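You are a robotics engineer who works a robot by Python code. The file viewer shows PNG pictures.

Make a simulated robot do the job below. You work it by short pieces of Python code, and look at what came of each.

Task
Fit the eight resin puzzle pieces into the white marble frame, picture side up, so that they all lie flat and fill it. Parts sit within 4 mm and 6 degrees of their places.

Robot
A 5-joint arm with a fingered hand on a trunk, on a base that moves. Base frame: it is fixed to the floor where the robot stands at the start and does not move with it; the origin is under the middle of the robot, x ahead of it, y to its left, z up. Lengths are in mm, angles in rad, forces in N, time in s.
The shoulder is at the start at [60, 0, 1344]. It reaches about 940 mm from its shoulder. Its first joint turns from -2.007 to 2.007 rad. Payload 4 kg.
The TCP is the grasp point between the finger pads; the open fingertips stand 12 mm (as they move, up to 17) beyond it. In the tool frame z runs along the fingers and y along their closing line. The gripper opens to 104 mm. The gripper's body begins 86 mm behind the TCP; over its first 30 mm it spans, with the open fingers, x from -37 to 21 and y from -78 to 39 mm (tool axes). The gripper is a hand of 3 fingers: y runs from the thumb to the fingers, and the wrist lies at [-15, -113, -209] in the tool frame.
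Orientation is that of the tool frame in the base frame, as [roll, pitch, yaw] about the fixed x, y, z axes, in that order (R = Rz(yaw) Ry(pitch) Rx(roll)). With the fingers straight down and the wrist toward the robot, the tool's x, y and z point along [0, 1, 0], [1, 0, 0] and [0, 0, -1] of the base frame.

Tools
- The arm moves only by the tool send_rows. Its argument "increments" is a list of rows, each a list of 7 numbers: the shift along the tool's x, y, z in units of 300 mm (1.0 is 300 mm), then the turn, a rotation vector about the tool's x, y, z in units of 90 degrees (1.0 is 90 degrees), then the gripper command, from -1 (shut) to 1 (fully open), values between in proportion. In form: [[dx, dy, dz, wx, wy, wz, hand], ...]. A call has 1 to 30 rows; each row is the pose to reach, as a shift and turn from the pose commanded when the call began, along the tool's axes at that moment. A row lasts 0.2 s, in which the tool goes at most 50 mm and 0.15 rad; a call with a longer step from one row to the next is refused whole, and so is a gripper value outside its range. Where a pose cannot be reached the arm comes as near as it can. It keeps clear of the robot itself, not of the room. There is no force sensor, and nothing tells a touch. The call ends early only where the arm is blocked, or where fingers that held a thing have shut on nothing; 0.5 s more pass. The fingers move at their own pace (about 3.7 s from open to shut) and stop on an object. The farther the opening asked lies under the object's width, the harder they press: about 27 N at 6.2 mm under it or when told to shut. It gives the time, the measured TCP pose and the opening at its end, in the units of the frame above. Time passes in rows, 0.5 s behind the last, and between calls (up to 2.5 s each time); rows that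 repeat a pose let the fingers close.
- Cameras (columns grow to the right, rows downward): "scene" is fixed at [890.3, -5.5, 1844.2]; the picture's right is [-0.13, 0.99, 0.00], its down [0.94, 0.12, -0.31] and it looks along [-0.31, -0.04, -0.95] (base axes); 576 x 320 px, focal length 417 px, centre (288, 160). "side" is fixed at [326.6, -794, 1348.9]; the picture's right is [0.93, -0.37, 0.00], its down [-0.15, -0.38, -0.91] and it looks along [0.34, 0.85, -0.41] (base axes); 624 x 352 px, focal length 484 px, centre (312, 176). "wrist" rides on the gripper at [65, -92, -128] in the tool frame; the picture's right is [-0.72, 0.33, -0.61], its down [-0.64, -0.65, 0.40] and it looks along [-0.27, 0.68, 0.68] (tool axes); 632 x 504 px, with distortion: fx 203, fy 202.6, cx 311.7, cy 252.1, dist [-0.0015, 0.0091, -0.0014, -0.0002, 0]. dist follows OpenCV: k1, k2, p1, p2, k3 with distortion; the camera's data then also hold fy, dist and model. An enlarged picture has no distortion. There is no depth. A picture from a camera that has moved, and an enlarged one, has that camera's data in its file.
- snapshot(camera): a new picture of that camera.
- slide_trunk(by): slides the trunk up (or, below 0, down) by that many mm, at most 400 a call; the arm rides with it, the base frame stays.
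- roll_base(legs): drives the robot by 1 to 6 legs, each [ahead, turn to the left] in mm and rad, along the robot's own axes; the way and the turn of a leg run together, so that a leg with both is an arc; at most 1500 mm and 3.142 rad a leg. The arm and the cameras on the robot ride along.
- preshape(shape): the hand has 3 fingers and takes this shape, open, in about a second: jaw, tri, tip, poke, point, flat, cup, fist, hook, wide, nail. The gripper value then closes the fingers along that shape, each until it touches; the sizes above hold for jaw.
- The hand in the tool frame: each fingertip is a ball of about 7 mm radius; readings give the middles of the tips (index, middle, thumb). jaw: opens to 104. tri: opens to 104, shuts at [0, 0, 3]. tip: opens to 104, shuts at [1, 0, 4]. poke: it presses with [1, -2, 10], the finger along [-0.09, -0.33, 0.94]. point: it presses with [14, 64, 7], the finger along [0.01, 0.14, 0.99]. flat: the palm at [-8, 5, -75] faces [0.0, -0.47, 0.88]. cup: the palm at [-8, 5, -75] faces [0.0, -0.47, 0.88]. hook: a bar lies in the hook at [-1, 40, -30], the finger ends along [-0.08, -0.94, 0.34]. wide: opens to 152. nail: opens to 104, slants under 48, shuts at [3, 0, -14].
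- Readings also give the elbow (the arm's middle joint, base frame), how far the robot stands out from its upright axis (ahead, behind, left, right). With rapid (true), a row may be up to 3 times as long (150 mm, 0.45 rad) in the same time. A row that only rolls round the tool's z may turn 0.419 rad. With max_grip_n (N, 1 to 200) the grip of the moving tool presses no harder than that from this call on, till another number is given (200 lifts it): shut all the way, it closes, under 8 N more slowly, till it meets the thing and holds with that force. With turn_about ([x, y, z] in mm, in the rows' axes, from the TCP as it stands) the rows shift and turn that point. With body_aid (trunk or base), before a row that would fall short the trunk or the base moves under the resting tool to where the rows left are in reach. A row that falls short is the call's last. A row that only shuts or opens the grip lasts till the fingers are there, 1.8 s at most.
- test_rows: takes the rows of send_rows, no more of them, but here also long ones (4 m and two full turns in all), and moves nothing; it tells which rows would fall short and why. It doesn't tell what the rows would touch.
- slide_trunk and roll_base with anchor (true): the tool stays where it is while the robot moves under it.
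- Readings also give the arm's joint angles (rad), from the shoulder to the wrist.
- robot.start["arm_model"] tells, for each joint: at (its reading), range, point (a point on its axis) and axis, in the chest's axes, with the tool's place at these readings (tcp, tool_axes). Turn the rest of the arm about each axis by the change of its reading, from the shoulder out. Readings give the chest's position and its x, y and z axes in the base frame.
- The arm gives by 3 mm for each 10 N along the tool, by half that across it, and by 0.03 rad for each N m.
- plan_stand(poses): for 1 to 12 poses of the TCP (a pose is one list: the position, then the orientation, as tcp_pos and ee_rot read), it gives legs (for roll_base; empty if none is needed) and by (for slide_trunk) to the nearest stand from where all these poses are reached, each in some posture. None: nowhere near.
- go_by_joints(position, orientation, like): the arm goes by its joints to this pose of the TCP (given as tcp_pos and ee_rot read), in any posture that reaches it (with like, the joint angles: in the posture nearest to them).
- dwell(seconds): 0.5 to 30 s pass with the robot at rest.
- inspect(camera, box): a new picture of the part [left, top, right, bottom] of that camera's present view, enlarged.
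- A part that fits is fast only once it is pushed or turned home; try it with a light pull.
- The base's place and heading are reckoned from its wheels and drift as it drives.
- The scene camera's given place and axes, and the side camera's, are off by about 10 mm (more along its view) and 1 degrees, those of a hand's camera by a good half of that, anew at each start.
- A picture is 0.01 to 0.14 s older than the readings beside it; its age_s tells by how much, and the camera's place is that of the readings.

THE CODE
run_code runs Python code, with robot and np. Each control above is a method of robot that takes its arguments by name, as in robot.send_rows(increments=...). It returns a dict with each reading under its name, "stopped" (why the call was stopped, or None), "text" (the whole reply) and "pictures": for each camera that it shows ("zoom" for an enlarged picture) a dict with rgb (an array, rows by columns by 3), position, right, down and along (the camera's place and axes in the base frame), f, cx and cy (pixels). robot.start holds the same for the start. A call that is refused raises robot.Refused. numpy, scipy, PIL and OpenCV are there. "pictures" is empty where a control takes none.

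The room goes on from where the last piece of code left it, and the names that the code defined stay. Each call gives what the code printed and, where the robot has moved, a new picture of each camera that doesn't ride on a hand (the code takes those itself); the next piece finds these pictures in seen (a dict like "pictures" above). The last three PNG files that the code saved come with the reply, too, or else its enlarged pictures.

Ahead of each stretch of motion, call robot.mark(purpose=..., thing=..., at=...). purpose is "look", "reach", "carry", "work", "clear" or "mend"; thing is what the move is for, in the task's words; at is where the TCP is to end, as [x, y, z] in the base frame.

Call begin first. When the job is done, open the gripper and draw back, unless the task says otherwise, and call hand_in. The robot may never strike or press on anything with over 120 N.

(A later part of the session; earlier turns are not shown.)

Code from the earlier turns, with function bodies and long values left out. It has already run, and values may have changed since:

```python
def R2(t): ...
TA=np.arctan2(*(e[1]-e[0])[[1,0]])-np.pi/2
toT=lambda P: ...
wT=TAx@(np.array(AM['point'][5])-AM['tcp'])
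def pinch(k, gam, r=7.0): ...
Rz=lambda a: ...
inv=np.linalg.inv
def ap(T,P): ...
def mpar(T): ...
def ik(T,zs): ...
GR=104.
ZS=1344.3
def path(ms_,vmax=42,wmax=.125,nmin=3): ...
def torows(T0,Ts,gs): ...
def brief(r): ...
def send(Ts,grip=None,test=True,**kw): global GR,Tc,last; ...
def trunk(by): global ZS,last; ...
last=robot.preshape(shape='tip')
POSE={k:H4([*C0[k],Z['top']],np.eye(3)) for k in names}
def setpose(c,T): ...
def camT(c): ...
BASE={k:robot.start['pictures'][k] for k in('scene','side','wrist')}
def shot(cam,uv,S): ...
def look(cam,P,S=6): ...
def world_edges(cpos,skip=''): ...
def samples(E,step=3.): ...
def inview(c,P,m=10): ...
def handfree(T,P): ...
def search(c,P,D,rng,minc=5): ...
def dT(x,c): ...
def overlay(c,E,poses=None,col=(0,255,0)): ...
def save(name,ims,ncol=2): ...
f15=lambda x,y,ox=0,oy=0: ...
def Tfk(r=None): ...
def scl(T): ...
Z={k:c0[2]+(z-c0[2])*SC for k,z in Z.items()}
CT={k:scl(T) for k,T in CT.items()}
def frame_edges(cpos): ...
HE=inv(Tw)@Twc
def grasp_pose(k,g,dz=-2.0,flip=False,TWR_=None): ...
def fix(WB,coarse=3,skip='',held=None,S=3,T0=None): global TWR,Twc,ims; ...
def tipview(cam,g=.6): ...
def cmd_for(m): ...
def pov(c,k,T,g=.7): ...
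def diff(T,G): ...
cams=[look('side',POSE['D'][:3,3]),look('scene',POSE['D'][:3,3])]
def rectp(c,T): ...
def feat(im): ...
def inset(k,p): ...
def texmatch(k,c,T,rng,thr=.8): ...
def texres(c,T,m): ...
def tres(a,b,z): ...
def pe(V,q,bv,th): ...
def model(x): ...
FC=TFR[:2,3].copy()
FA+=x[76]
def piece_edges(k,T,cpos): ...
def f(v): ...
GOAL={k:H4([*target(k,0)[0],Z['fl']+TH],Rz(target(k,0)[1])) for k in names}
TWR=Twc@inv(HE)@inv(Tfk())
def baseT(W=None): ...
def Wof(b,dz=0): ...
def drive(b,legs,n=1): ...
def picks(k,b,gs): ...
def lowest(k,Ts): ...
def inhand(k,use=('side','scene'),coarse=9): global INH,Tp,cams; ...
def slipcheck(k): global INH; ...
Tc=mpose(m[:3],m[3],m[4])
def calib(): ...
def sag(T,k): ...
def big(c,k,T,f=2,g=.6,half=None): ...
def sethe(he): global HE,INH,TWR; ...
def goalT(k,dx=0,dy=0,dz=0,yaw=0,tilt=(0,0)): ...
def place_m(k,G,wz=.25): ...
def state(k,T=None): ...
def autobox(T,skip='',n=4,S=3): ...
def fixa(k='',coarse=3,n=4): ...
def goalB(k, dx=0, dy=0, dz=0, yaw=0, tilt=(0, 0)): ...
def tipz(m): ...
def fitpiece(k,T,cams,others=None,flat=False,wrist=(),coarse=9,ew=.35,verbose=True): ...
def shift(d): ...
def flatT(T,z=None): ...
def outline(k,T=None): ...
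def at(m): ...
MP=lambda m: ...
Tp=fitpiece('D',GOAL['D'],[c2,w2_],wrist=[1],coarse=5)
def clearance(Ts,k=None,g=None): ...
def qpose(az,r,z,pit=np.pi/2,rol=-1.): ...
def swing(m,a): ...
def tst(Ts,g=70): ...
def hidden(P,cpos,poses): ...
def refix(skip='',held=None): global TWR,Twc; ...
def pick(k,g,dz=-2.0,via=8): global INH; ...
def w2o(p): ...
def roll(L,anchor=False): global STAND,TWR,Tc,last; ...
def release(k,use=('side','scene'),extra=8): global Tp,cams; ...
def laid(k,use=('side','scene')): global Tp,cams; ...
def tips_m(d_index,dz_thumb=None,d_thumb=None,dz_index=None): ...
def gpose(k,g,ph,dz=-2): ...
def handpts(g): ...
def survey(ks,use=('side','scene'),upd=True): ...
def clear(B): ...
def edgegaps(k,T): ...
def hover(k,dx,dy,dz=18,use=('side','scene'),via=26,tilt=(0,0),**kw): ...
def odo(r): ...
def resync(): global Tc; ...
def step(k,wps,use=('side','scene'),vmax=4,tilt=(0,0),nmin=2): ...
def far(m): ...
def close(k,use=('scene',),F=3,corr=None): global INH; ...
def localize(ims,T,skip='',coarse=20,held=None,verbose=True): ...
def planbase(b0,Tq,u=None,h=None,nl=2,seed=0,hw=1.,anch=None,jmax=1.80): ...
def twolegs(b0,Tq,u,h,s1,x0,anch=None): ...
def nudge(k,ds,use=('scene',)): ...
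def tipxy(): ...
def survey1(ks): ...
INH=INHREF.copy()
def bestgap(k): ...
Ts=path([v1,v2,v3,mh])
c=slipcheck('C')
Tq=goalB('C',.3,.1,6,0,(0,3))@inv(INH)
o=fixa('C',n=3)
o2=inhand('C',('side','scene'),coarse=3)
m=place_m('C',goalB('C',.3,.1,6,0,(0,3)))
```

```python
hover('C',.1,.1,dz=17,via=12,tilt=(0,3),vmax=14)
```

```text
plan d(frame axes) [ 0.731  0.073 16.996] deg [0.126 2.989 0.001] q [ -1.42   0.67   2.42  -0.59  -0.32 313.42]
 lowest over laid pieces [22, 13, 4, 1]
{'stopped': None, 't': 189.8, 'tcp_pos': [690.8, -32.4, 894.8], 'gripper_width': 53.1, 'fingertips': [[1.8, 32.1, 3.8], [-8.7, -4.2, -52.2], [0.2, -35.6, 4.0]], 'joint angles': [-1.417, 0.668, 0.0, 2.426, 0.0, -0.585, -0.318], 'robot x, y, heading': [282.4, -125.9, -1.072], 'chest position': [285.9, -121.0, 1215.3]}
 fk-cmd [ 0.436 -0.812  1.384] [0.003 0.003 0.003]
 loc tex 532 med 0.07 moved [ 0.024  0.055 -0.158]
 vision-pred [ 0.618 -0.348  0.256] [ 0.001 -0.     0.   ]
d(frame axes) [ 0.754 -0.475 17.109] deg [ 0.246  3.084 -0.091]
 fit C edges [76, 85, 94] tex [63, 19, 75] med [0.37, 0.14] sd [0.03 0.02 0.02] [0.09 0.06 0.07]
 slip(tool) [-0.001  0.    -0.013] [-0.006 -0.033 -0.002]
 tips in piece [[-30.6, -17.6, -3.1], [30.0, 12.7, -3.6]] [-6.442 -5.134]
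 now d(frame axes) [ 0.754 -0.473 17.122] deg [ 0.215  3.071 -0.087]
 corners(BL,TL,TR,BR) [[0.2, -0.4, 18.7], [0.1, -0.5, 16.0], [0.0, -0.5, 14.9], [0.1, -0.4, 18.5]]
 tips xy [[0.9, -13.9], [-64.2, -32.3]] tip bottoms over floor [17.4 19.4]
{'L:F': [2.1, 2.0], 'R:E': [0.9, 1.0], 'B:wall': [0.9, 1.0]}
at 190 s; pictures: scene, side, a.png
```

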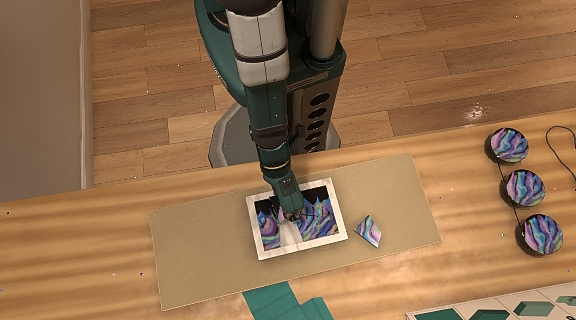

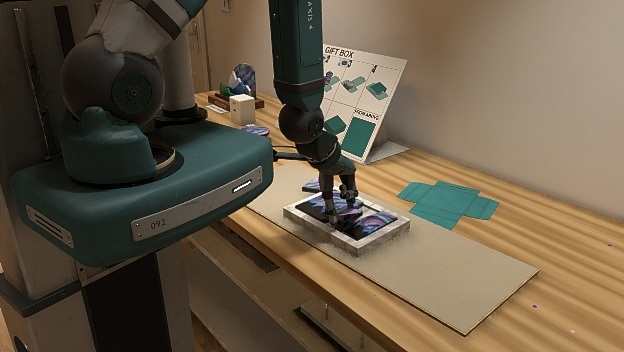

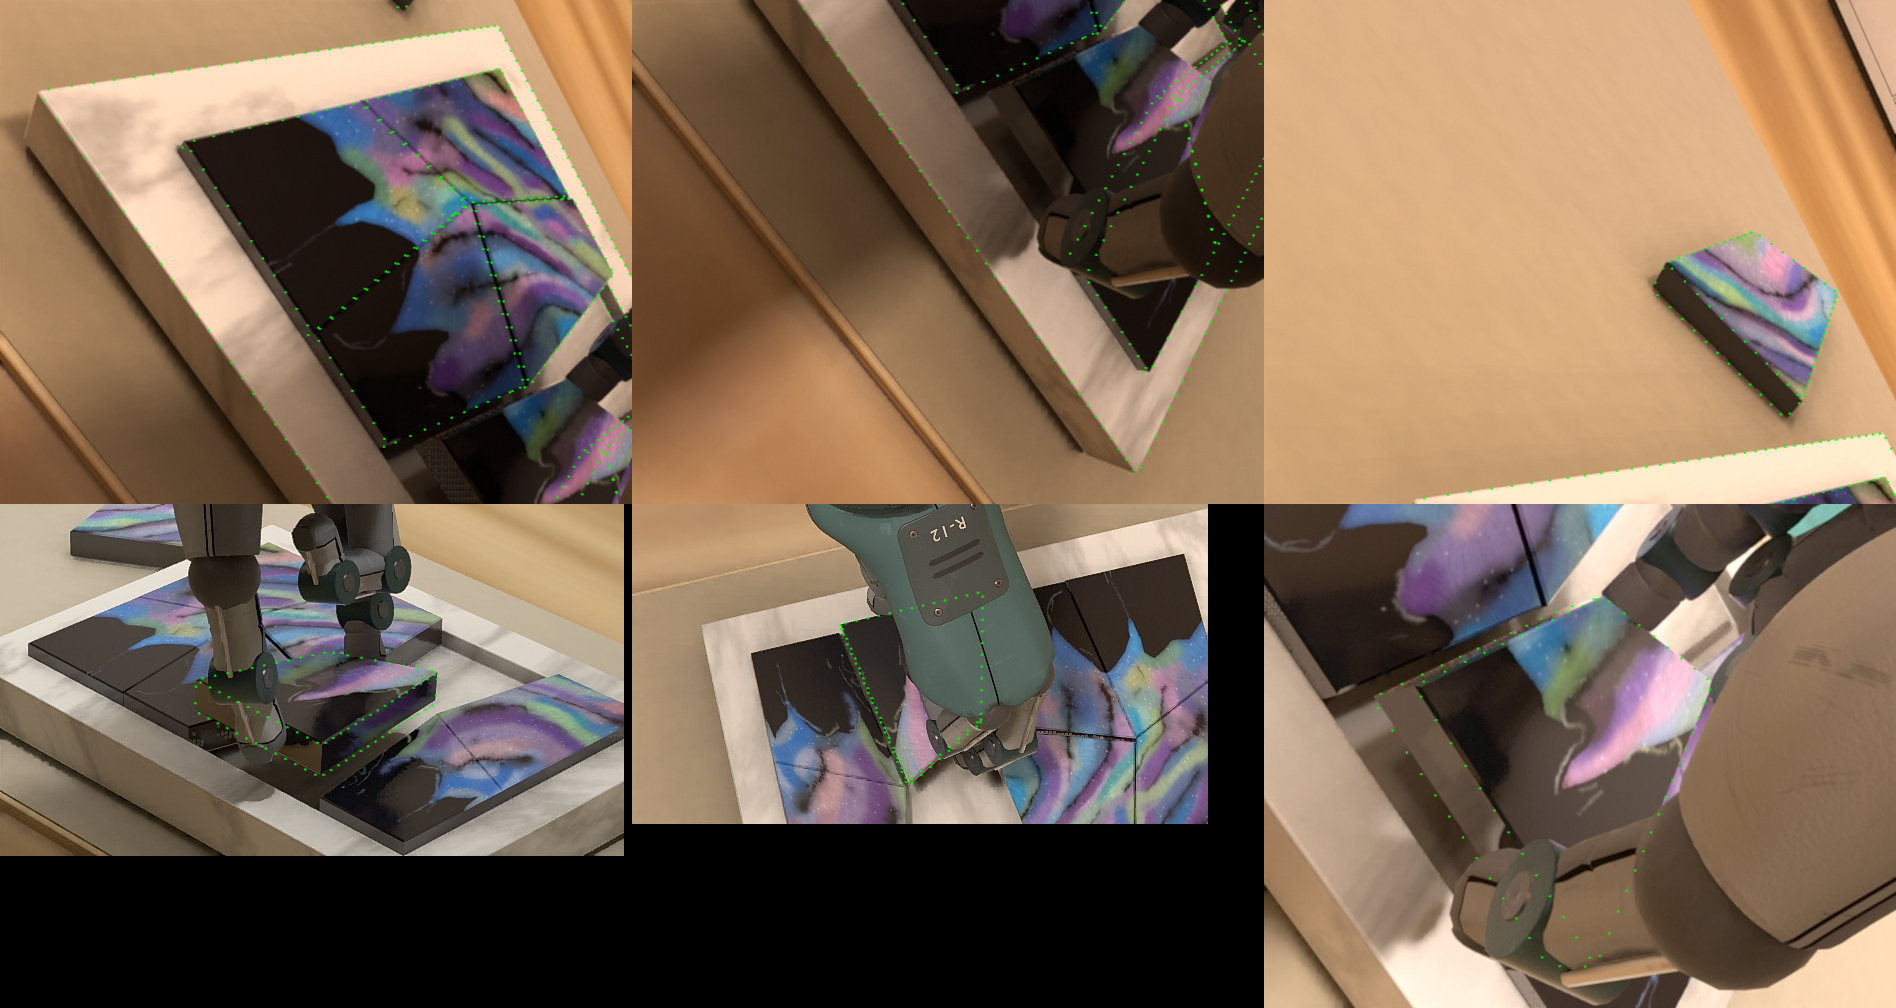

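```python
nudge('C',[[0,.4,-4],[0,.4,-8.5],[0,.4,-11.8]],use=('side','scene'))
```

```text
{'stopped': None, 't': 190.8, 'tcp_pos': [690.9, -33.6, 881.3], 'gripper_width': 53.1, 'fingertips': [[1.8, 32.1, 3.8], [-8.7, -4.2, -52.2], [0.2, -35.6, 4.0]], 'joint angles': [-1.417, 0.712, 0.0, 2.41, 0.0, -0.613, -0.316], 'robot x, y, heading': [282.4, -125.9, -1.072], 'chest position': [285.9, -121.0, 1215.3]}
 fk-cmd [ 0.795 -0.349  1.037] [0.003 0.004 0.006]
 loc tex 403 med 0.08 moved [-0.016  0.008  0.009]
 vision-pred [-0.31   0.084 -0.049] [-0.002  0.001  0.002]
d(frame axes) [ 1.003 -0.168  4.927] deg [ 0.178  3.162 -0.084]
 fit C edges [92, 88, 94] tex [65, 18, 75] med [0.36, 0.14] sd [0.03 0.02 0.02] [0.09 0.06 0.07]
 slip(tool) [-0.048  0.064  0.122] [-0.051  0.016 -0.006]
 tips in piece [[-30.5, -17.6, -3.0], [30.1, 12.7, -3.4]] [-6.391 -5.22 ]
 now d(frame axes) [ 1.078 -0.22   4.813] deg [ 0.205  3.119 -0.068]
 corners(BL,TL,TR,BR) [[0.5, -0.1, 6.4], [0.4, -0.2, 3.7], [0.3, -0.2, 2.6], [0.4, -0.1, 6.2]]
 tips xy [[1.1, -13.6], [-63.9, -32.0]] tip bottoms over floor [5.2 7.2]
{'L:F': [1.8, 1.7], 'R:E': [1.1, 1.2], 'B:wall': [1.3, 1.3]}
at 191 s; pictures: scene, side, a.png
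```

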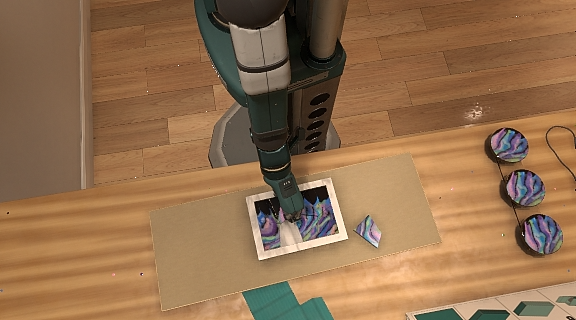

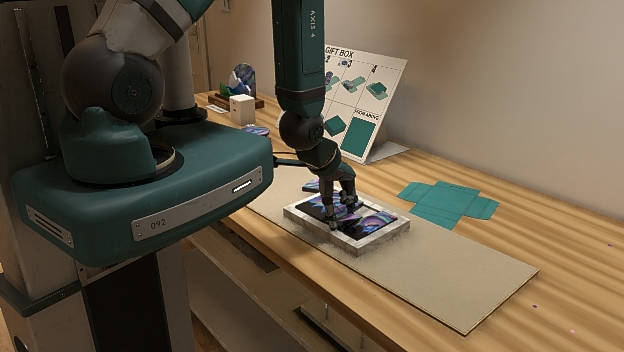

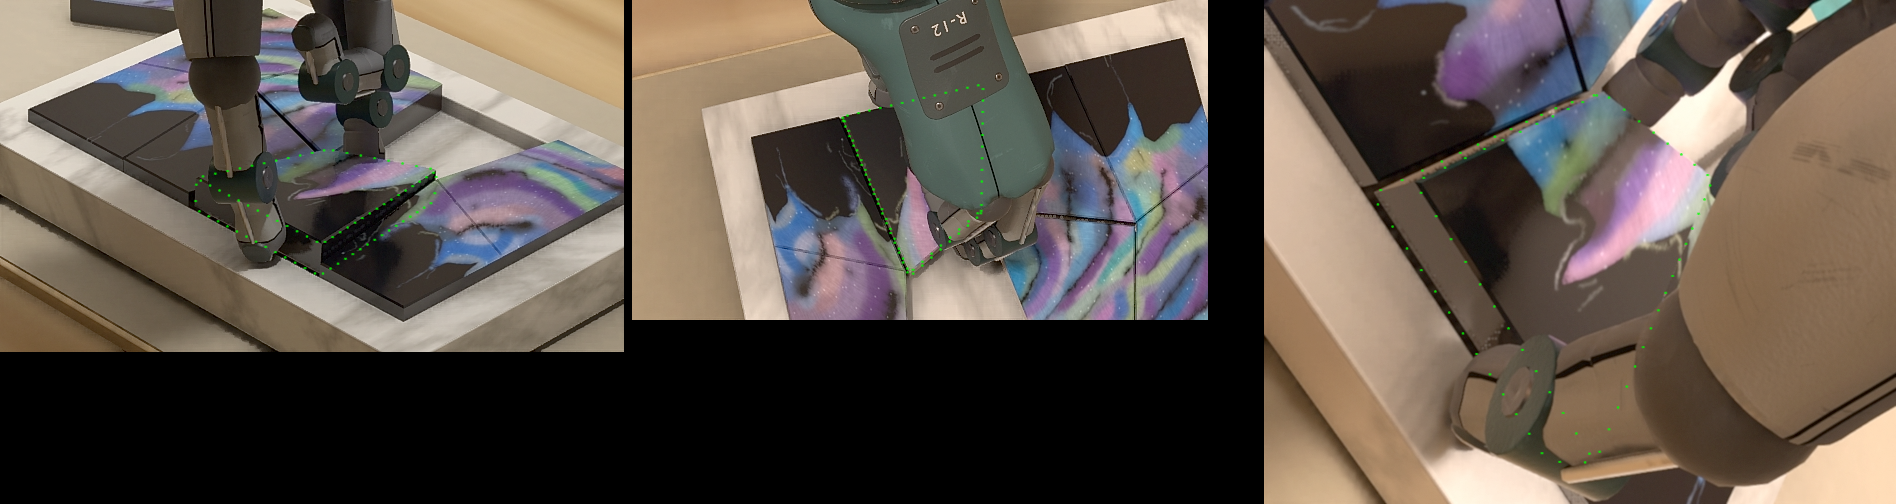

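```python
o=release('C'); print(edgegaps('C',Tp)); save('a.png',o,3)
```

```text
{'stopped': None, 't': 192.1, 'tcp_pos': [691.0, -33.4, 881.2], 'gripper_width': 67.4, 'fingertips': [[0.3, 39.3, 4.0], [-8.4, -4.0, -49.0], [0.1, -41.0, 2.7]], 'joint angles': [-1.419, 0.712, 0.0, 2.409, 0.0, -0.613, -0.316], 'robot x, y, heading': [282.4, -125.9, -1.072], 'chest position': [285.9, -121.0, 1215.3]}
 fk-cmd [0.084 0.327 1.19 ] [0.002 0.003 0.004]
 loc tex 401 med 0.08 moved [-0.012 -0.018  0.016]
 vision-pred [-0.159 -0.812 -0.213] [-0.     0.    -0.002]
 fit C edges [72, 50, 97] tex [72, 18, 79] med [0.34, 0.13] sd [0.03 0.02 0.02] [0.1  0.06 0.07]
 now d(frame axes) [ 1.129 -0.663 -0.041] deg [ 0.102 -0.032 -0.067]
 corners(BL,TL,TR,BR) [[1.2, -0.6, -0.0], [1.2, -0.7, 0.0], [1.1, -0.7, -0.0], [1.1, -0.6, -0.1]]
 tips xy [[8.6, -13.2], [-69.0, -33.1]] tip bottoms over floor [4.9 8.7]
 tip gaps [6.182 2.487]
{'L:F': [2.1, 2.0], 'R:E': [0.5, 0.6], 'B:wall': [1.9, 1.9]}
at 192 s; pictures: scene, side, a.png
```

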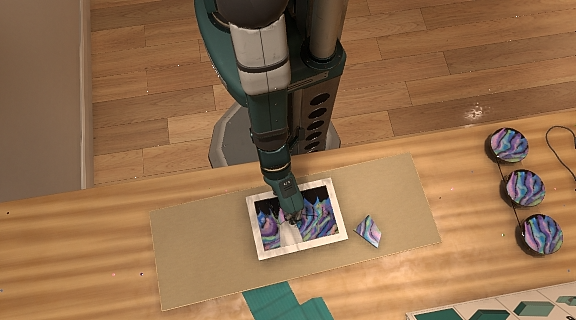

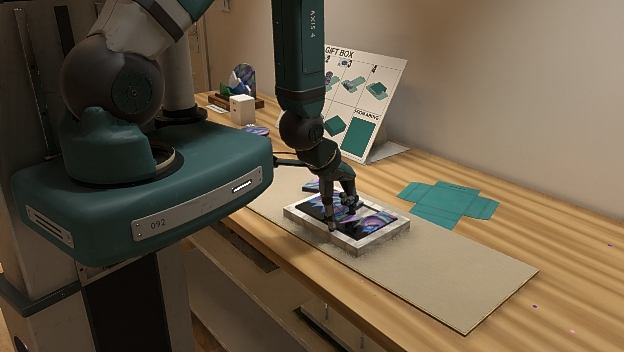

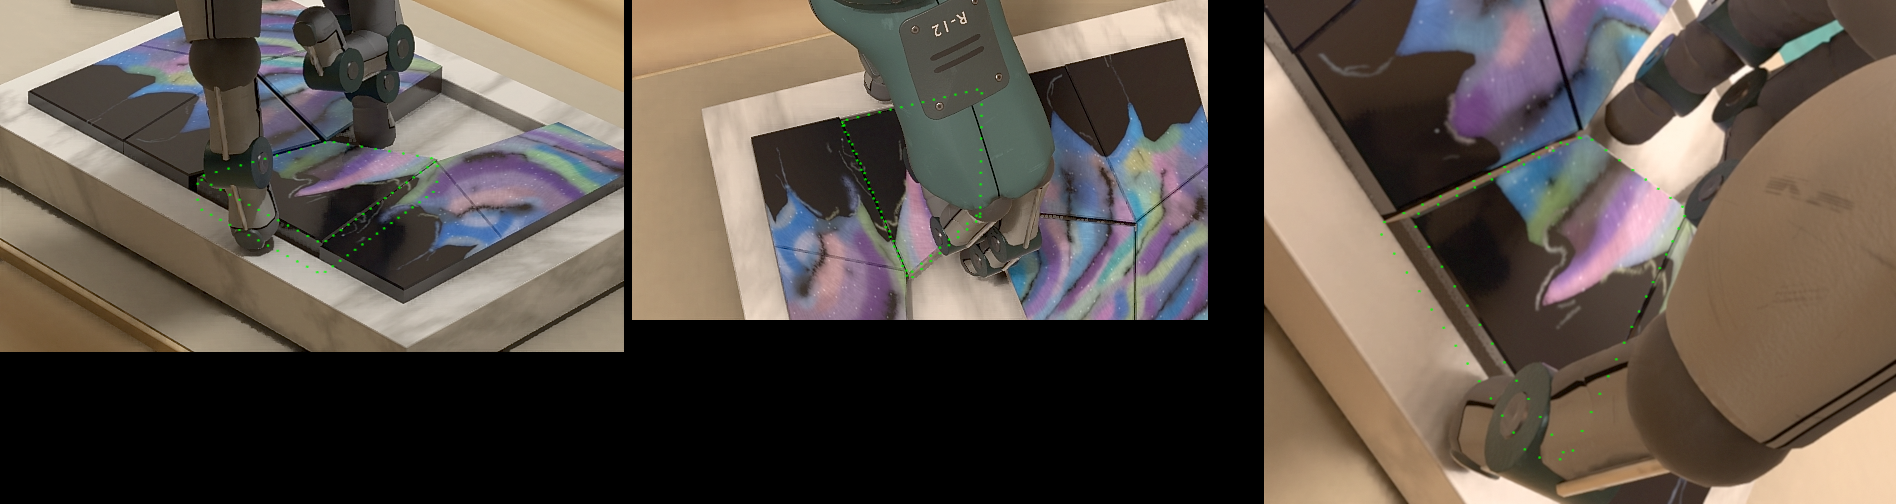

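```python
POSE['C']=flatT(POSE['C']); PC,PA=POSE['C'].copy(),POSE['A'].copy()
bestgap('G')
POSE['C'][:3,3]+=Rz(FA)@[-1.9,-.3,0]; bestgap('G')
POSE['A'][:3,3]+=Rz(FA)@[-.15,1.15,0]; bestgap('G')
POSE['C'],POSE['A']=PC,PA
print(((POSE['A'][:2,3]-FC)@R2(FA)),((POSE['C'][:2,3]-FC)@R2(FA)))
```

```text
G (-0.5, np.float64(-0.1999999999999975), np.float64(0.400000000000003)) {'L:A': [0.5, 0.8], 'T:wall': [1.3, 0.7], 'R:B': [2.0, 2.3], 'B:C': [0.5, 0.6]}
G (-1.1, np.float64(-1.1999999999999984), np.float64(-0.2999999999999976)) {'L:A': [1.1, 1.4], 'T:wall': [2.3, 1.7], 'R:B': [1.1, 1.4], 'B:C': [1.1, 1.2]}
G (-1.5, np.float64(-1.0999999999999983), np.float64(0.400000000000003)) {'L:A': [1.5, 1.9], 'T:wall': [2.2, 1.6], 'R:B': [1.8, 2.1], 'B:C': [1.5, 1.6]}
[27.637 20.51 ] [-31.809 -25.656]
at 192 s; pictures: none, as the robot has not moved
```

```python
m=tips_m(np.array([-8.3,-4.3,0]),1.0); m0=mpar(Tc)[0]
robot.mark(purpose='work',thing='resin puzzle piece',at=at(m))
send([MP(m0+(m-m0)*s) for s in(.45,.8,1)])
o=laid('C'); print(edgegaps('C',Tp)); save('a.png',o,3)
```

```text
{'stopped': None, 't': 193.2, 'tcp_pos': [685.8, -39.3, 882.0], 'gripper_width': 67.9, 'fingertips': [[0.3, 39.3, 4.0], [-9.2, -4.6, -48.0], [0.1, -41.0, 2.7]], 'joint angles': [-1.408, 0.703, 0.0, 2.429, 0.0, -0.616, -0.323], 'robot x, y, heading': [282.4, -125.9, -1.072], 'chest position': [285.9, -121.0, 1215.3]}
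 fk-cmd [0.874 0.828 1.659] [-0.002 -0.002  0.   ]
 loc tex 401 med 0.08 moved [-0.013 -0.026  0.007]
 vision-pred [-0.062  0.373  0.031] [-0.     0.002  0.002]
 fit C edges [66, 65, 89] tex [72, 12, 76] med [0.38, 0.14] sd [0.03 0.02 0.02] [0.1  0.07 0.07]
 now d(frame axes) [-0.773 -1.37   0.034] deg [ 0.148 -0.058 -0.317]
 corners(BL,TL,TR,BR) [[-0.6, -1.2, 0.1], [-0.7, -1.5, 0.1], [-0.8, -1.6, 0.0], [-0.9, -1.2, -0.1]]
 tips xy [[1.0, -17.6], [-76.7, -37.3]] tip bottoms over floor [ 5.5 10.1]
 tip gaps [-0.591  8.197]
{'L:F': [3.1, 3.2], 'R:E': [-0.0, 0.4], 'B:wall': [-0.1, 0.2]}
at 193 s; pictures: scene, side, a.png
```

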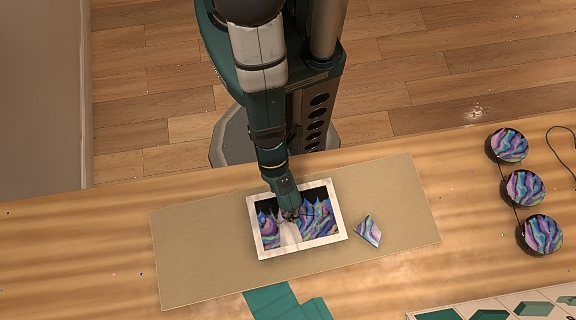

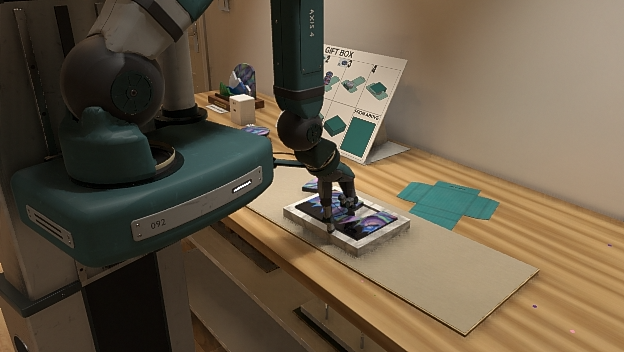

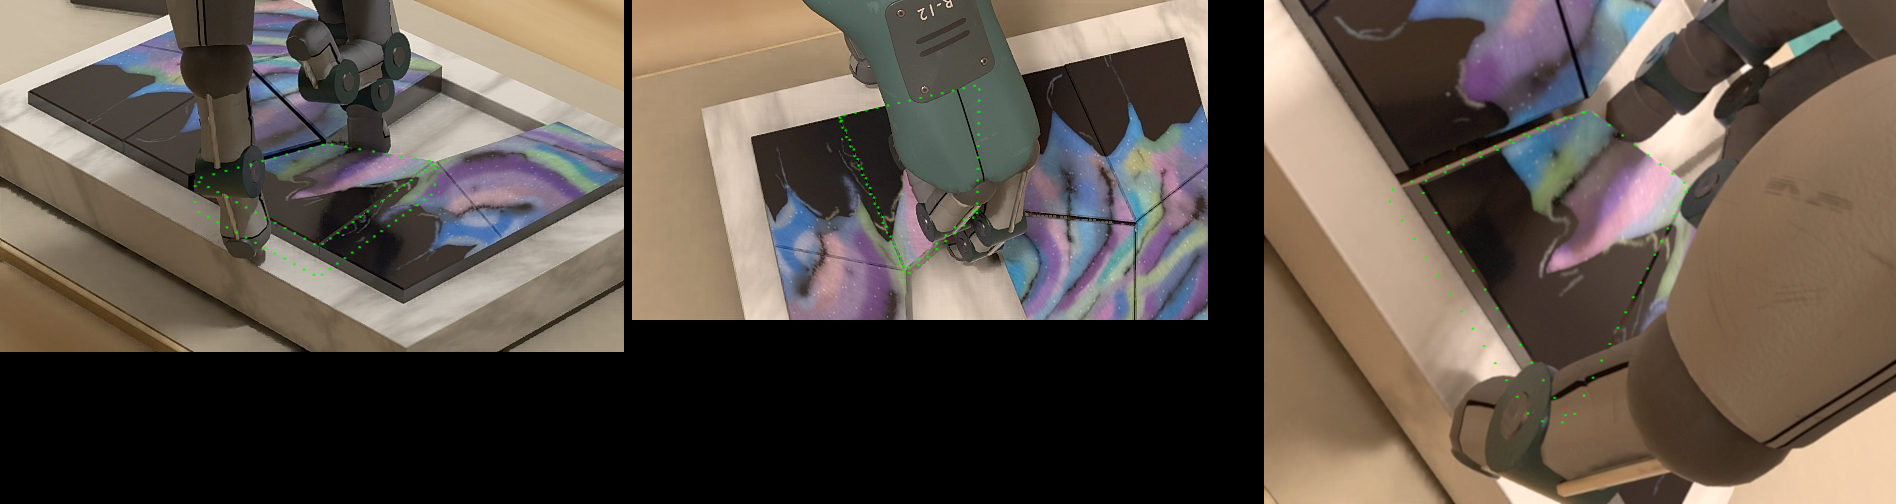

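```python
POSE['C']=flatT(POSE['C']); bestgap('G'); b0=baseT(); print(b0)
picks('G',b0,[220,222,224,226,228])
for g in(222,225,228):
    pc=pinch('G',np.radians(g)+TA,7.5); P=ap(GOAL['G'],[[*pc['f'],0],[*pc['t'],0]]); print(g,((P[:,:2]-FC)@R2(FA)).round(1).tolist())
Tg,mg,ph,pc=grasp_pose('G',225,-1.4); print(mg, 'wrist(table)',toT(ap(Tg,wT)[:2]),ap(Tg,wT)[2],'cam',toT((Tg@HE)[:2,3]),(Tg@HE)[2,3],'piece',toT(POSE['G'][:2,3]))
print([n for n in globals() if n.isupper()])
```

```text
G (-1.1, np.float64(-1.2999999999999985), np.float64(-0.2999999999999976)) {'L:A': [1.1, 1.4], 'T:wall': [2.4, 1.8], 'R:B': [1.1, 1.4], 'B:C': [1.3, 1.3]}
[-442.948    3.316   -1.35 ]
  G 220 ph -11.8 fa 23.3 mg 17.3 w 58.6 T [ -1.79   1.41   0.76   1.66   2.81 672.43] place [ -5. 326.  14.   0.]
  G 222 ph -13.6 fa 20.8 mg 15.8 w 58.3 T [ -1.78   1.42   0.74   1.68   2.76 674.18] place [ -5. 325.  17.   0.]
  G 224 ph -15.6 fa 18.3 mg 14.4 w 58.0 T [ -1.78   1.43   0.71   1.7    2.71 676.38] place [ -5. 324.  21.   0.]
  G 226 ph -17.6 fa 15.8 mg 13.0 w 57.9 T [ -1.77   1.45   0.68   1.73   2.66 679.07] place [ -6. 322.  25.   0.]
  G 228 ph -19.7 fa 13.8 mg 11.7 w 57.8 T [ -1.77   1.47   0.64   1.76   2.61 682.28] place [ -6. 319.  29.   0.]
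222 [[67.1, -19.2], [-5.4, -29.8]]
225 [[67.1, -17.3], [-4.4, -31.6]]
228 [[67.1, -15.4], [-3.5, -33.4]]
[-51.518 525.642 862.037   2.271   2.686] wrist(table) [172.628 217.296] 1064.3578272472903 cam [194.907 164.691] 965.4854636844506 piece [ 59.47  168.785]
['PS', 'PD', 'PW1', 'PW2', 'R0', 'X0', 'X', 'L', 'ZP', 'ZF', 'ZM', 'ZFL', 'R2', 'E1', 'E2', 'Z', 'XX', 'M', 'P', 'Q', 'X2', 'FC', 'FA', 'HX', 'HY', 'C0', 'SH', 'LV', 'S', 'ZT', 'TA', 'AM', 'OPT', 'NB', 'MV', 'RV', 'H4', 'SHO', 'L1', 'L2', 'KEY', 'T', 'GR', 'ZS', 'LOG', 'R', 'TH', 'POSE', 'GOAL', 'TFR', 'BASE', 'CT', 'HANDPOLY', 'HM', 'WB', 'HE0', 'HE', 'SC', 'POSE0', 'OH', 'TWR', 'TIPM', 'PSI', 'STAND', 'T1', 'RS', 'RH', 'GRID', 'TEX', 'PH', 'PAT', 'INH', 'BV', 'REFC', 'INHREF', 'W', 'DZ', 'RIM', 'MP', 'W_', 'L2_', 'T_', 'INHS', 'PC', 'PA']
at 193 s; pictures: none, as the robot has not moved
```

```python
cS=setpose(BASE['scene'],CT['scene']); cD=setpose(BASE['side'],CT['side'])
def ray_(c,uv): 
    d=np.array(c['along'])+np.array(c['right'])*(uv[0]-c['cx'])/c['f']+np.array(c['down'])*(uv[1]-c['cy'])/c['f']; return np.array(c['position']),d
def hit(c,uv,z): p,d=ray_(c,uv); return p+d*(z-p[2])/d[2]
print(Z)
for c,uv in((cS,(404,316)),(cS,(575,287)),(cD,(370,161))): print(toT(hit(c,uv,844)[:2]))
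for z in(960,980,1000,1020): print(z,toT(hit(cD,(408,59),z)[:2]))
m0=mpar(Tc)[0]; mh=cmd_for(mg)+[0,0,28,0,0]; mh=mg+[0,0,28,0,0]
v0=m0+shift([2.5,1,10]); v1=m0+shift([4,1,60]); v2=(m0+mh)/2; v2[2]=945; v3=mh+[0,0,45,0,0]
Ts=path([v0,v1,v2,v3,mh]); print(len(Ts)); clearance(Ts,g=72); print(tst(Ts))
print([ik(T,ZS).round(2).tolist() for T in Ts[::4]+Ts[-1:]])
print([np.r_[toT((TWR@T@HE)[:2,3]),(TWR@T@HE)[2,3]].round().tolist() for T in Ts[::3]+Ts[-1:]])
```

```text
{'top': np.float64(858.5084257910449), 'dec': np.float64(857.8460302715386), 'f': np.float64(869.1328451886807), 'm': np.float64(846.403590770167), 'fl': np.float64(862.4218913919208)}
[259.704 204.895]
[265.459 615.841]
[281.553 212.883]
960 [987.804 712.388]
980 [906.973 642.748]
1000 [826.142 573.108]
1020 [745.31  503.468]
28
 lowest over laid pieces [4, 32, 41, 44, 44, 44, 43, 41, 39, 37, 35, 34, 32, 31, 31, 30, 30, 31, 32, 33, 35, 36, 37, 37, 34, 27, 13, 3]
every row is in reach
[[-1.41, 0.66, 2.44, -0.58, -0.32, 309.67], [-1.44, 0.51, 2.34, -0.17, 0.04, 339.43], [-1.47, 0.55, 2.16, 0.17, 0.51, 392.19], [-1.52, 0.64, 1.97, 0.48, 0.99, 445.16], [-1.58, 0.75, 1.75, 0.81, 1.48, 501.11], [-1.66, 0.9, 1.48, 1.16, 1.98, 563.52], [-1.74, 1.14, 1.08, 1.54, 2.48, 633.93], [-1.78, 1.35, 0.78, 1.71, 2.69, 670.34]]
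[[-143.0, 28.0, 1013.0], [-108.0, 46.0, 1075.0], [-56.0, 68.0, 1098.0], [-2.0, 84.0, 1107.0], [50.0, 97.0, 1104.0], [96.0, 108.0, 1092.0], [135.0, 120.0, 1075.0], [164.0, 134.0, 1057.0], [186.0, 152.0, 1034.0], [195.0, 165.0, 993.0], [195.0, 165.0, 993.0]]
at 193 s; pictures: scene, side
```

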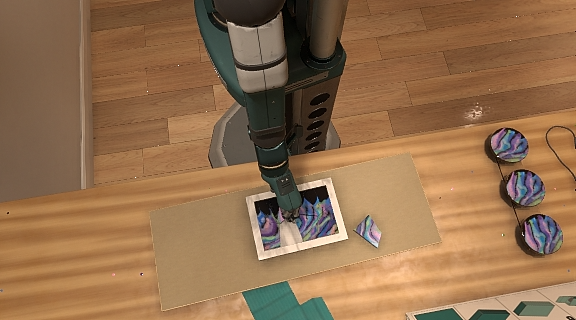

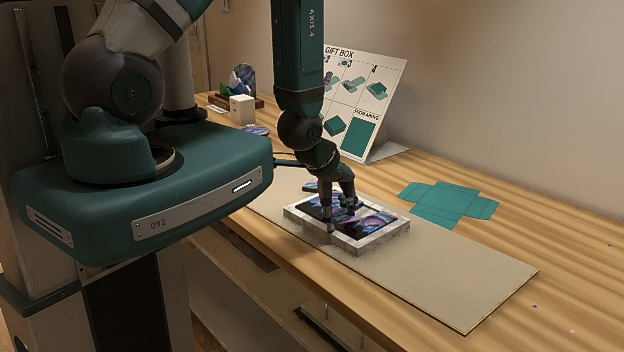

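```python
Tg,mg,ph,pc=grasp_pose('G',226,-1.4); mh=mg+[0,0,28,0,0]
v0=m0+shift([3,1.2,3]); v1=m0+shift([5,1,65]); v2=(m0+mh)/2; v2[2]=945; v3=mh+[0,0,45,0,0]
Tsave=Tc.copy(); Tc=MP(v0); Ts=[MP(v0)]+path([v1,v2,v3,mh]); Tc=Tsave; clearance(Ts,g=72)
robot.mark(purpose='reach',thing='resin puzzle piece',at=w2o(Tg[:3,3]))
send(Ts,grip=[GR]*4+[73]*(len(Ts)-4))
o=fixa('',coarse=8,n=3); o=fixa('',n=3); print(baseT()); picks('G',baseT(),[224,226])
Tg_,mg,ph,pc=grasp_pose('G',226,-1.4); print(mg-mpar(Tfk())[0])
o2=survey('DFCEHAB'); bestgap('G'); save('a.png',o,3); save('b.png',o2,2)
```

```text
lowest over laid pieces [-6, 7, 28, 39, 44, 46, 45, 44, 42, 40, 37, 35, 34, 32, 31, 31, 31, 31, 32, 33, 35, 36, 37, 37, 34, 27, 13, 3]
{'stopped': None, 't': 199.3, 'tcp_pos': [722.3, 172.7, 890.5], 'gripper_width': 75.3, 'fingertips': [[0.0, 42.9, 3.3], [-9.2, -4.6, -48.0], [-0.5, -44.3, 2.7]], 'joint angles': [-1.768, 1.358, 0.0, 0.771, 0.0, 1.723, 2.653], 'robot x, y, heading': [282.4, -125.9, -1.072], 'chest position': [286.0, -120.9, 1215.3]}
 fk-cmd [ 3.221 -0.775 -0.086] [-0.001 -0.006  0.001]
 coarse [2. 2. 0.] 0.4
 coarse [-1. -1.  0.] 0.0
 localize n 845 med 0.33 inl 0.85
 loc tex 1007 med 0.07 moved [0.401 0.213 0.399]
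 vision-pred [-0.917  0.14   0.489] [-0.003 -0.006 -0.003]
 loc tex 1008 med 0.06 moved [0.402 0.216 0.398]
 vision-pred [-0.002 -0.002 -0.002] [-0.  0.  0.]
[-444.155    5.106   -1.353]
  G 224 ph -15.8 fa 18.3 mg 14.4 w 58.0 T [ -1.78   1.43   0.7    1.71   2.71 677.2 ] place [ -6. 324.  23.   0.]
  G 226 ph -17.8 fa 15.8 mg 13.0 w 57.9 T [ -1.77   1.45   0.67   1.73   2.65 679.94] place [ -6. 322.  28.   0.]
[ -2.824   1.391 -28.379  -0.002   0.002]
D d(frame axes) [-0.732 -0.066 -0.022] deg [-0.004 -0.026 -0.212]
F d(frame axes) [-0.415  0.617 -0.026] deg [-0.004 -0.058 -0.346]
C d(frame axes) [-0.816 -1.364 -0.041] deg [ 0.075 -0.113 -0.289]
E d(frame axes) [-0.779 -0.343 -0.001] deg [0.074 0.027 0.017]
H d(frame axes) [-1.306  0.282 -0.011] deg [0.019 0.032 0.039]
A d(frame axes) [ 0.276 -0.073 -0.008] deg [ 0.018 -0.01   0.082]
B d(frame axes) [-1.797 -0.334 -0.009] deg [0.007 0.022 0.07 ]
G (-1.2, np.float64(-0.699999999999998), np.float64(-0.3999999999999977)) {'L:A': [1.2, 1.5], 'T:wall': [1.8, 1.2], 'R:B': [1.2, 1.5], 'B:C': [1.8, 1.8]}
at 199 s; pictures: scene, side, a.png, b.png
```

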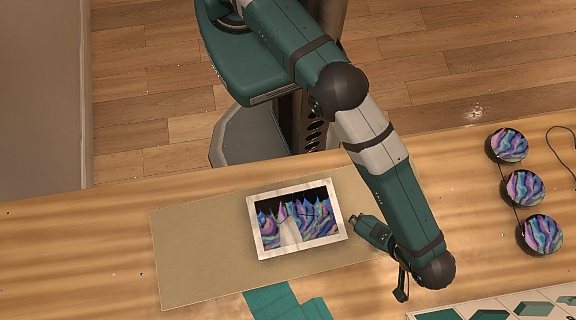

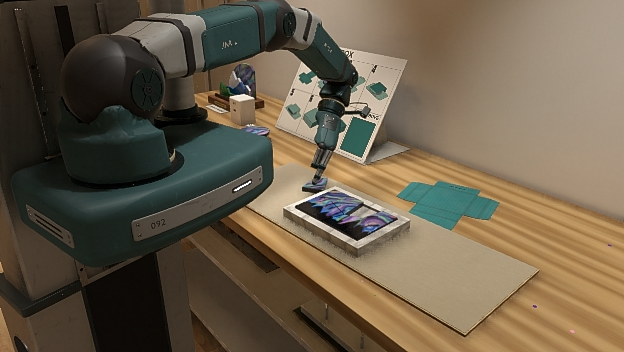

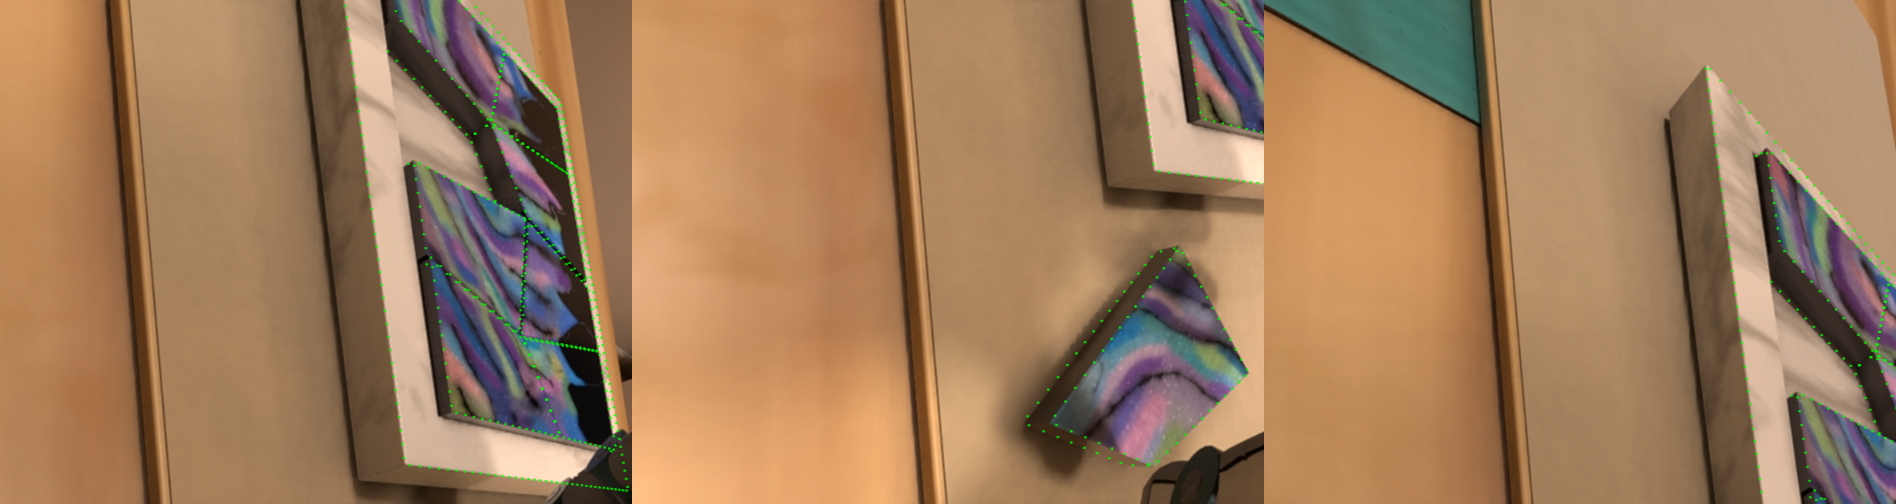

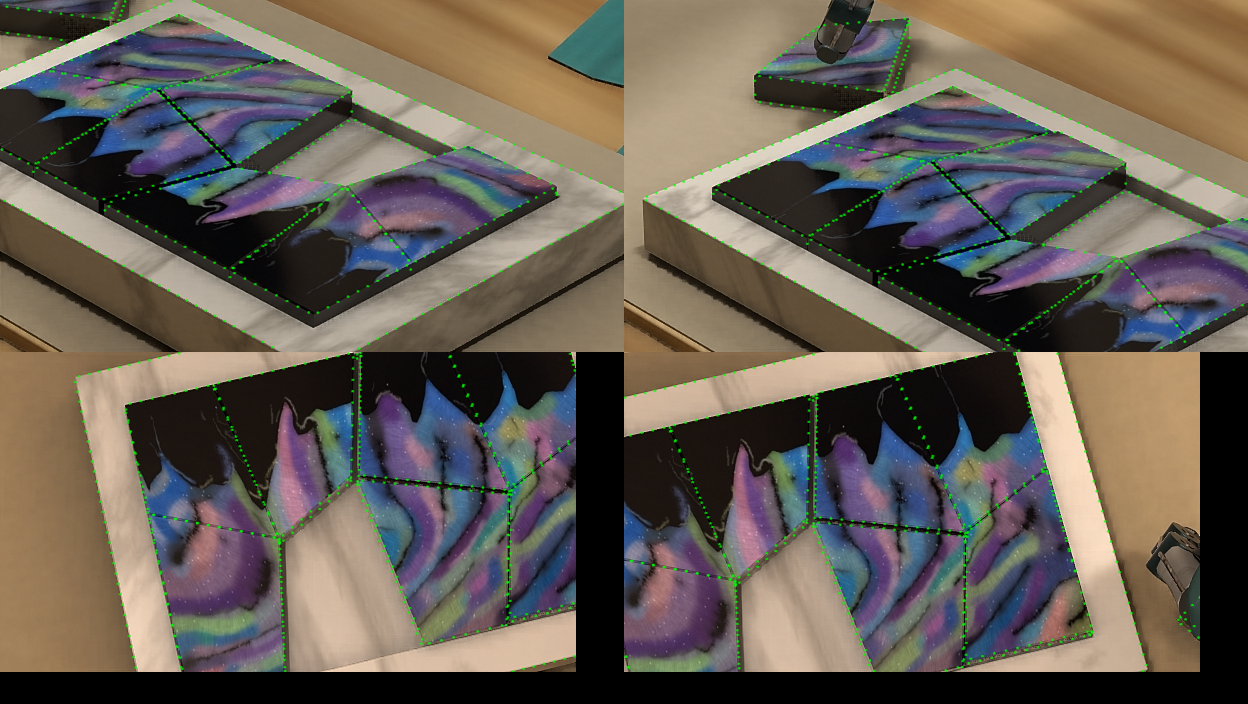

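```python
o,err=pick('G',226,-1.3); print(err); save('a.png',o[:1]+[tipview('side'),tipview('scene')],3)
```

```text
phi -17.8 w 57.9 fa 15.8
{'stopped': None, 't': 200.9, 'tcp_pos': [722.0, 177.6, 862.3], 'gripper_width': 70.3, 'fingertips': [[-0.4, 41.3, 3.6], [-9.5, -4.4, -47.4], [0.6, -41.0, 3.9]], 'joint angles': [-1.775, 1.44, 0.0, 0.686, 0.0, 1.724, 2.658], 'robot x, y, heading': [282.4, -125.9, -1.072], 'chest position': [286.0, -121.0, 1215.3]}
 fk-cmd [ 2.029 -0.327  0.961] [-0.003 -0.004  0.001]
 loc tex 1065 med 0.05 moved [0.495 0.243 0.283]
 vision-pred [-0.311 -0.162 -0.279] [-0.     0.002 -0.   ]
 err(tool) [-1.139 -0.747 -0.441] dz 0.7616743594402351 tips in piece [[-21.5, -35.6, 0.1], [16.5, 37.4, -1.3]]
[-0.506  1.102  0.762]
at 201 s; pictures: scene, side, a.png
```

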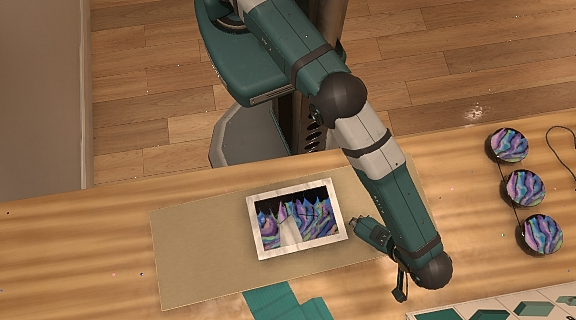

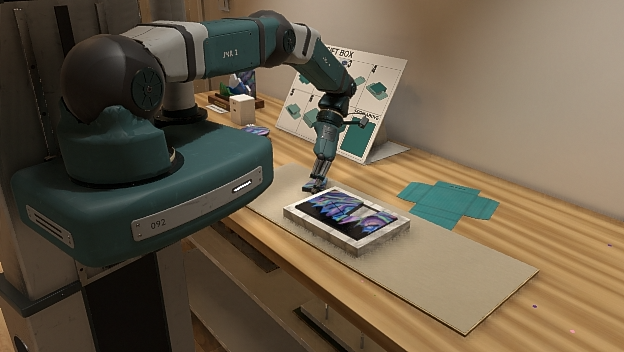

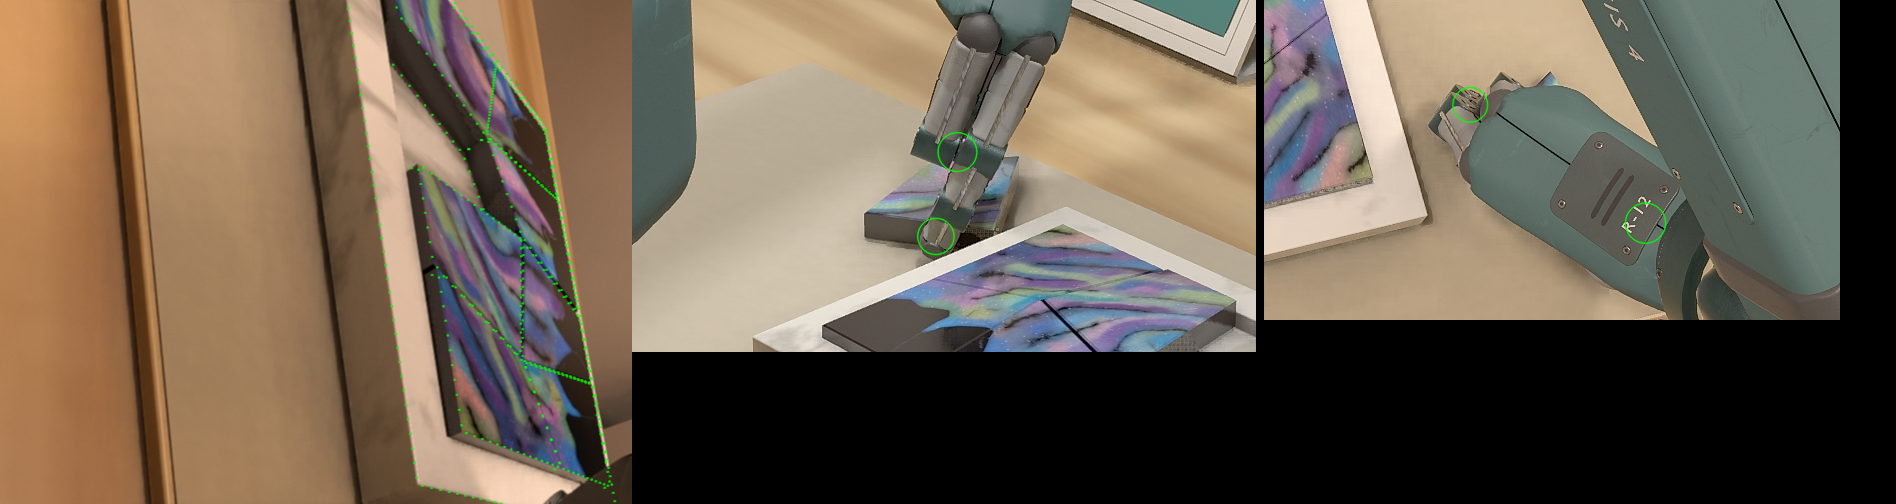

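```python
o=close('G',('side',),corr=-err*[.9,.9,.8]); save('a.png',o,2)
P=ap(GOAL['G']@inv(INH),last['fingertips'])[[0,2]]; print(((P[:,:2]-FC)@R2(FA)).round(1).tolist())
```

```text
{'stopped': None, 't': 202.5, 'tcp_pos': [722.8, 176.9, 861.4], 'gripper_width': 55.2, 'fingertips': [[0.1, 34.0, 2.9], [-9.1, -4.0, -51.3], [-0.7, -36.3, 2.6]], 'joint angles': [-1.773, 1.442, 0.0, 0.688, 0.0, 1.721, 2.656], 'robot x, y, heading': [282.4, -125.9, -1.072], 'chest position': [286.0, -120.9, 1215.3]}
 fk-cmd [ 2.085 -0.832 -0.265] [-0.003 -0.006  0.   ]
 loc tex 856 med 0.04 moved [ 0.06  -0.057  0.014]
 vision-pred [0.031 0.578 0.659] [ 0.    -0.002  0.001]
 fit G edges [99, 96] tex [22, 85] med [0.37, 0.09] sd [0.04 0.02 0.02] [0.12 0.09 0.08]
 slip(tool) [ 0.008  0.466 -0.723] [-0.469 -0.596  0.111]
 tips in piece [[-17.5, -29.6, -1.6], [13.8, 33.4, -1.2]] [-6.167 -6.713]
d(frame axes) [-0.187 -0.478  0.69 ] deg [0.118 0.756 0.032]
[[65.8, -17.4], [-2.8, -33.1]]
at 202 s; pictures: scene, side, a.png
```

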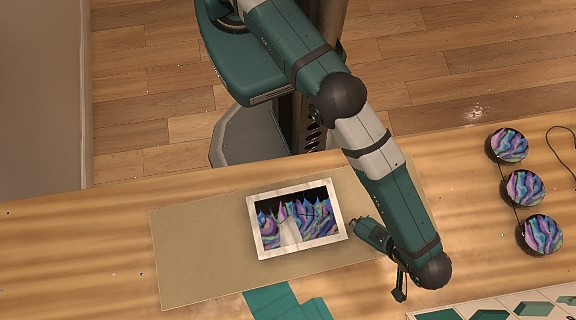

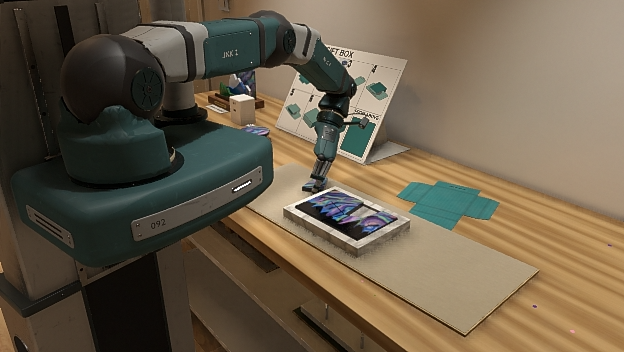

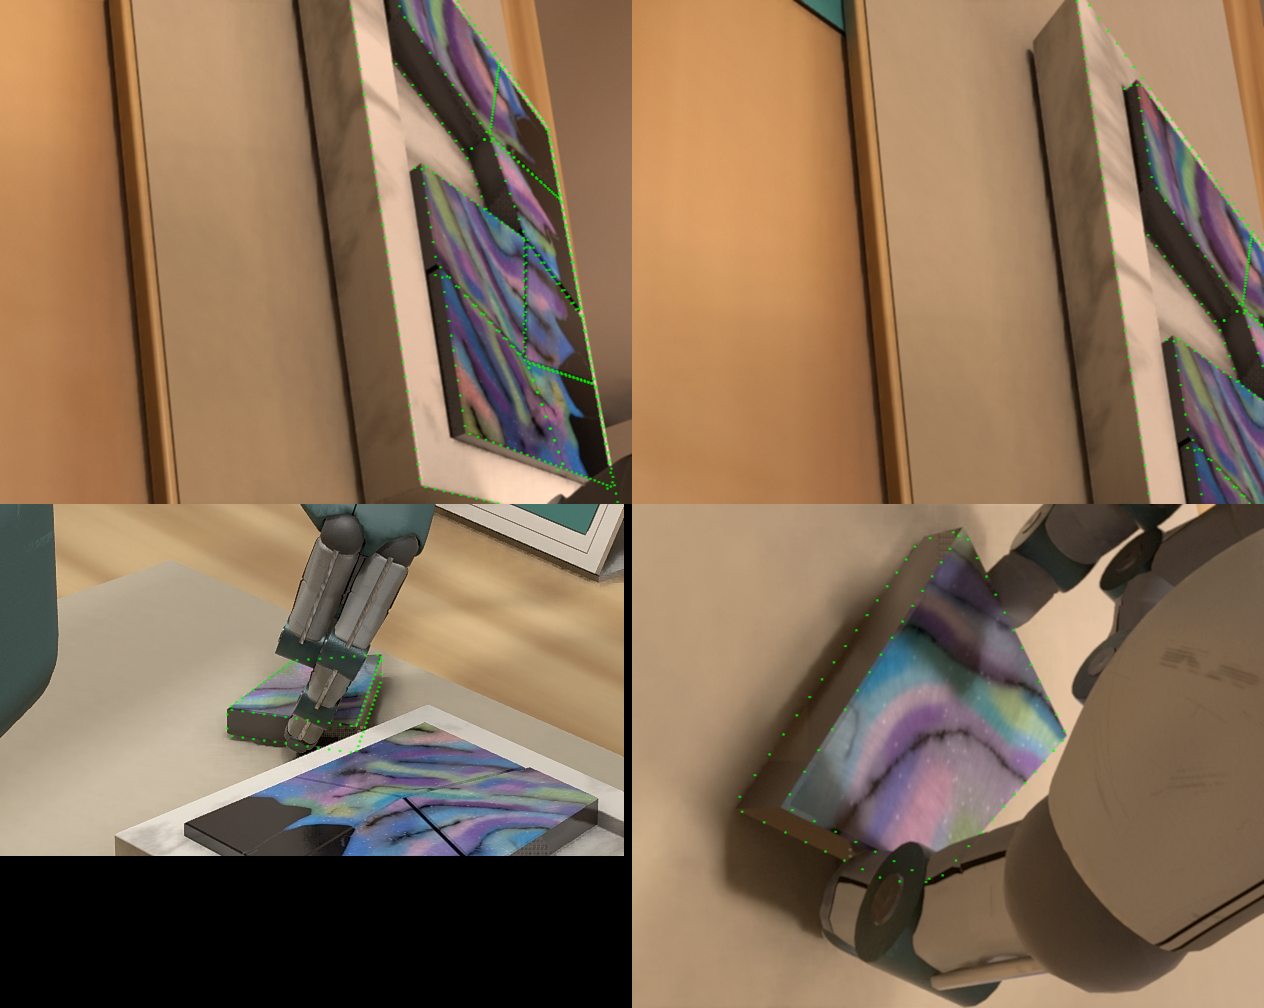

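```python
REFC=setpose(cams[-1],HE); INHREF=INH.copy()
b0=baseT(); Tq=goalB('G',-.7,-.4,8,0,(0,4))@inv(INH)
L,b=planbase(b0,Tq,nl=1)
robot.mark(purpose='carry',thing='resin puzzle piece',at=w2o(Tq[:3,3]))
m0=mpar(Tc)[0]; send([MP(m0+[0,0,z,0,0]) for z in(5,13,20)])
c=slipcheck('G'); INH=INHREF.copy(); save('a.png',[c['rgb'],look('side',POSE['G'][:3,3]+[0,0,15])['rgb']],2)
```

```text
legs [[-88.596, 0.001]] -> base [-464.   92.] -77.4 clear [ 85. 139. 554.] q [ -1.24   0.77   2.15  -0.41  -0.49 397.02]
{'stopped': None, 't': 203.6, 'tcp_pos': [722.5, 177.8, 884.3], 'gripper_width': 55.3, 'fingertips': [[0.1, 34.0, 2.9], [-8.7, -4.1, -52.7], [-0.7, -36.3, 2.6]], 'joint angles': [-1.775, 1.391, 0.0, 0.723, 0.0, 1.735, 2.658], 'robot x, y, heading': [282.4, -125.9, -1.072], 'chest position': [286.0, -120.9, 1215.3]}
 fk-cmd [0.683 1.015 2.024] [-0.002 -0.004 -0.001]
 n 104 0.06 slip(tool) [ 0.103  0.008 -0.209] [-0.125 -0.28  -0.11 ]
 tips in piece [[-17.7, -29.5, -1.9], [13.7, 33.4, -1.3]]
at 204 s; pictures: scene, side, a.png
```

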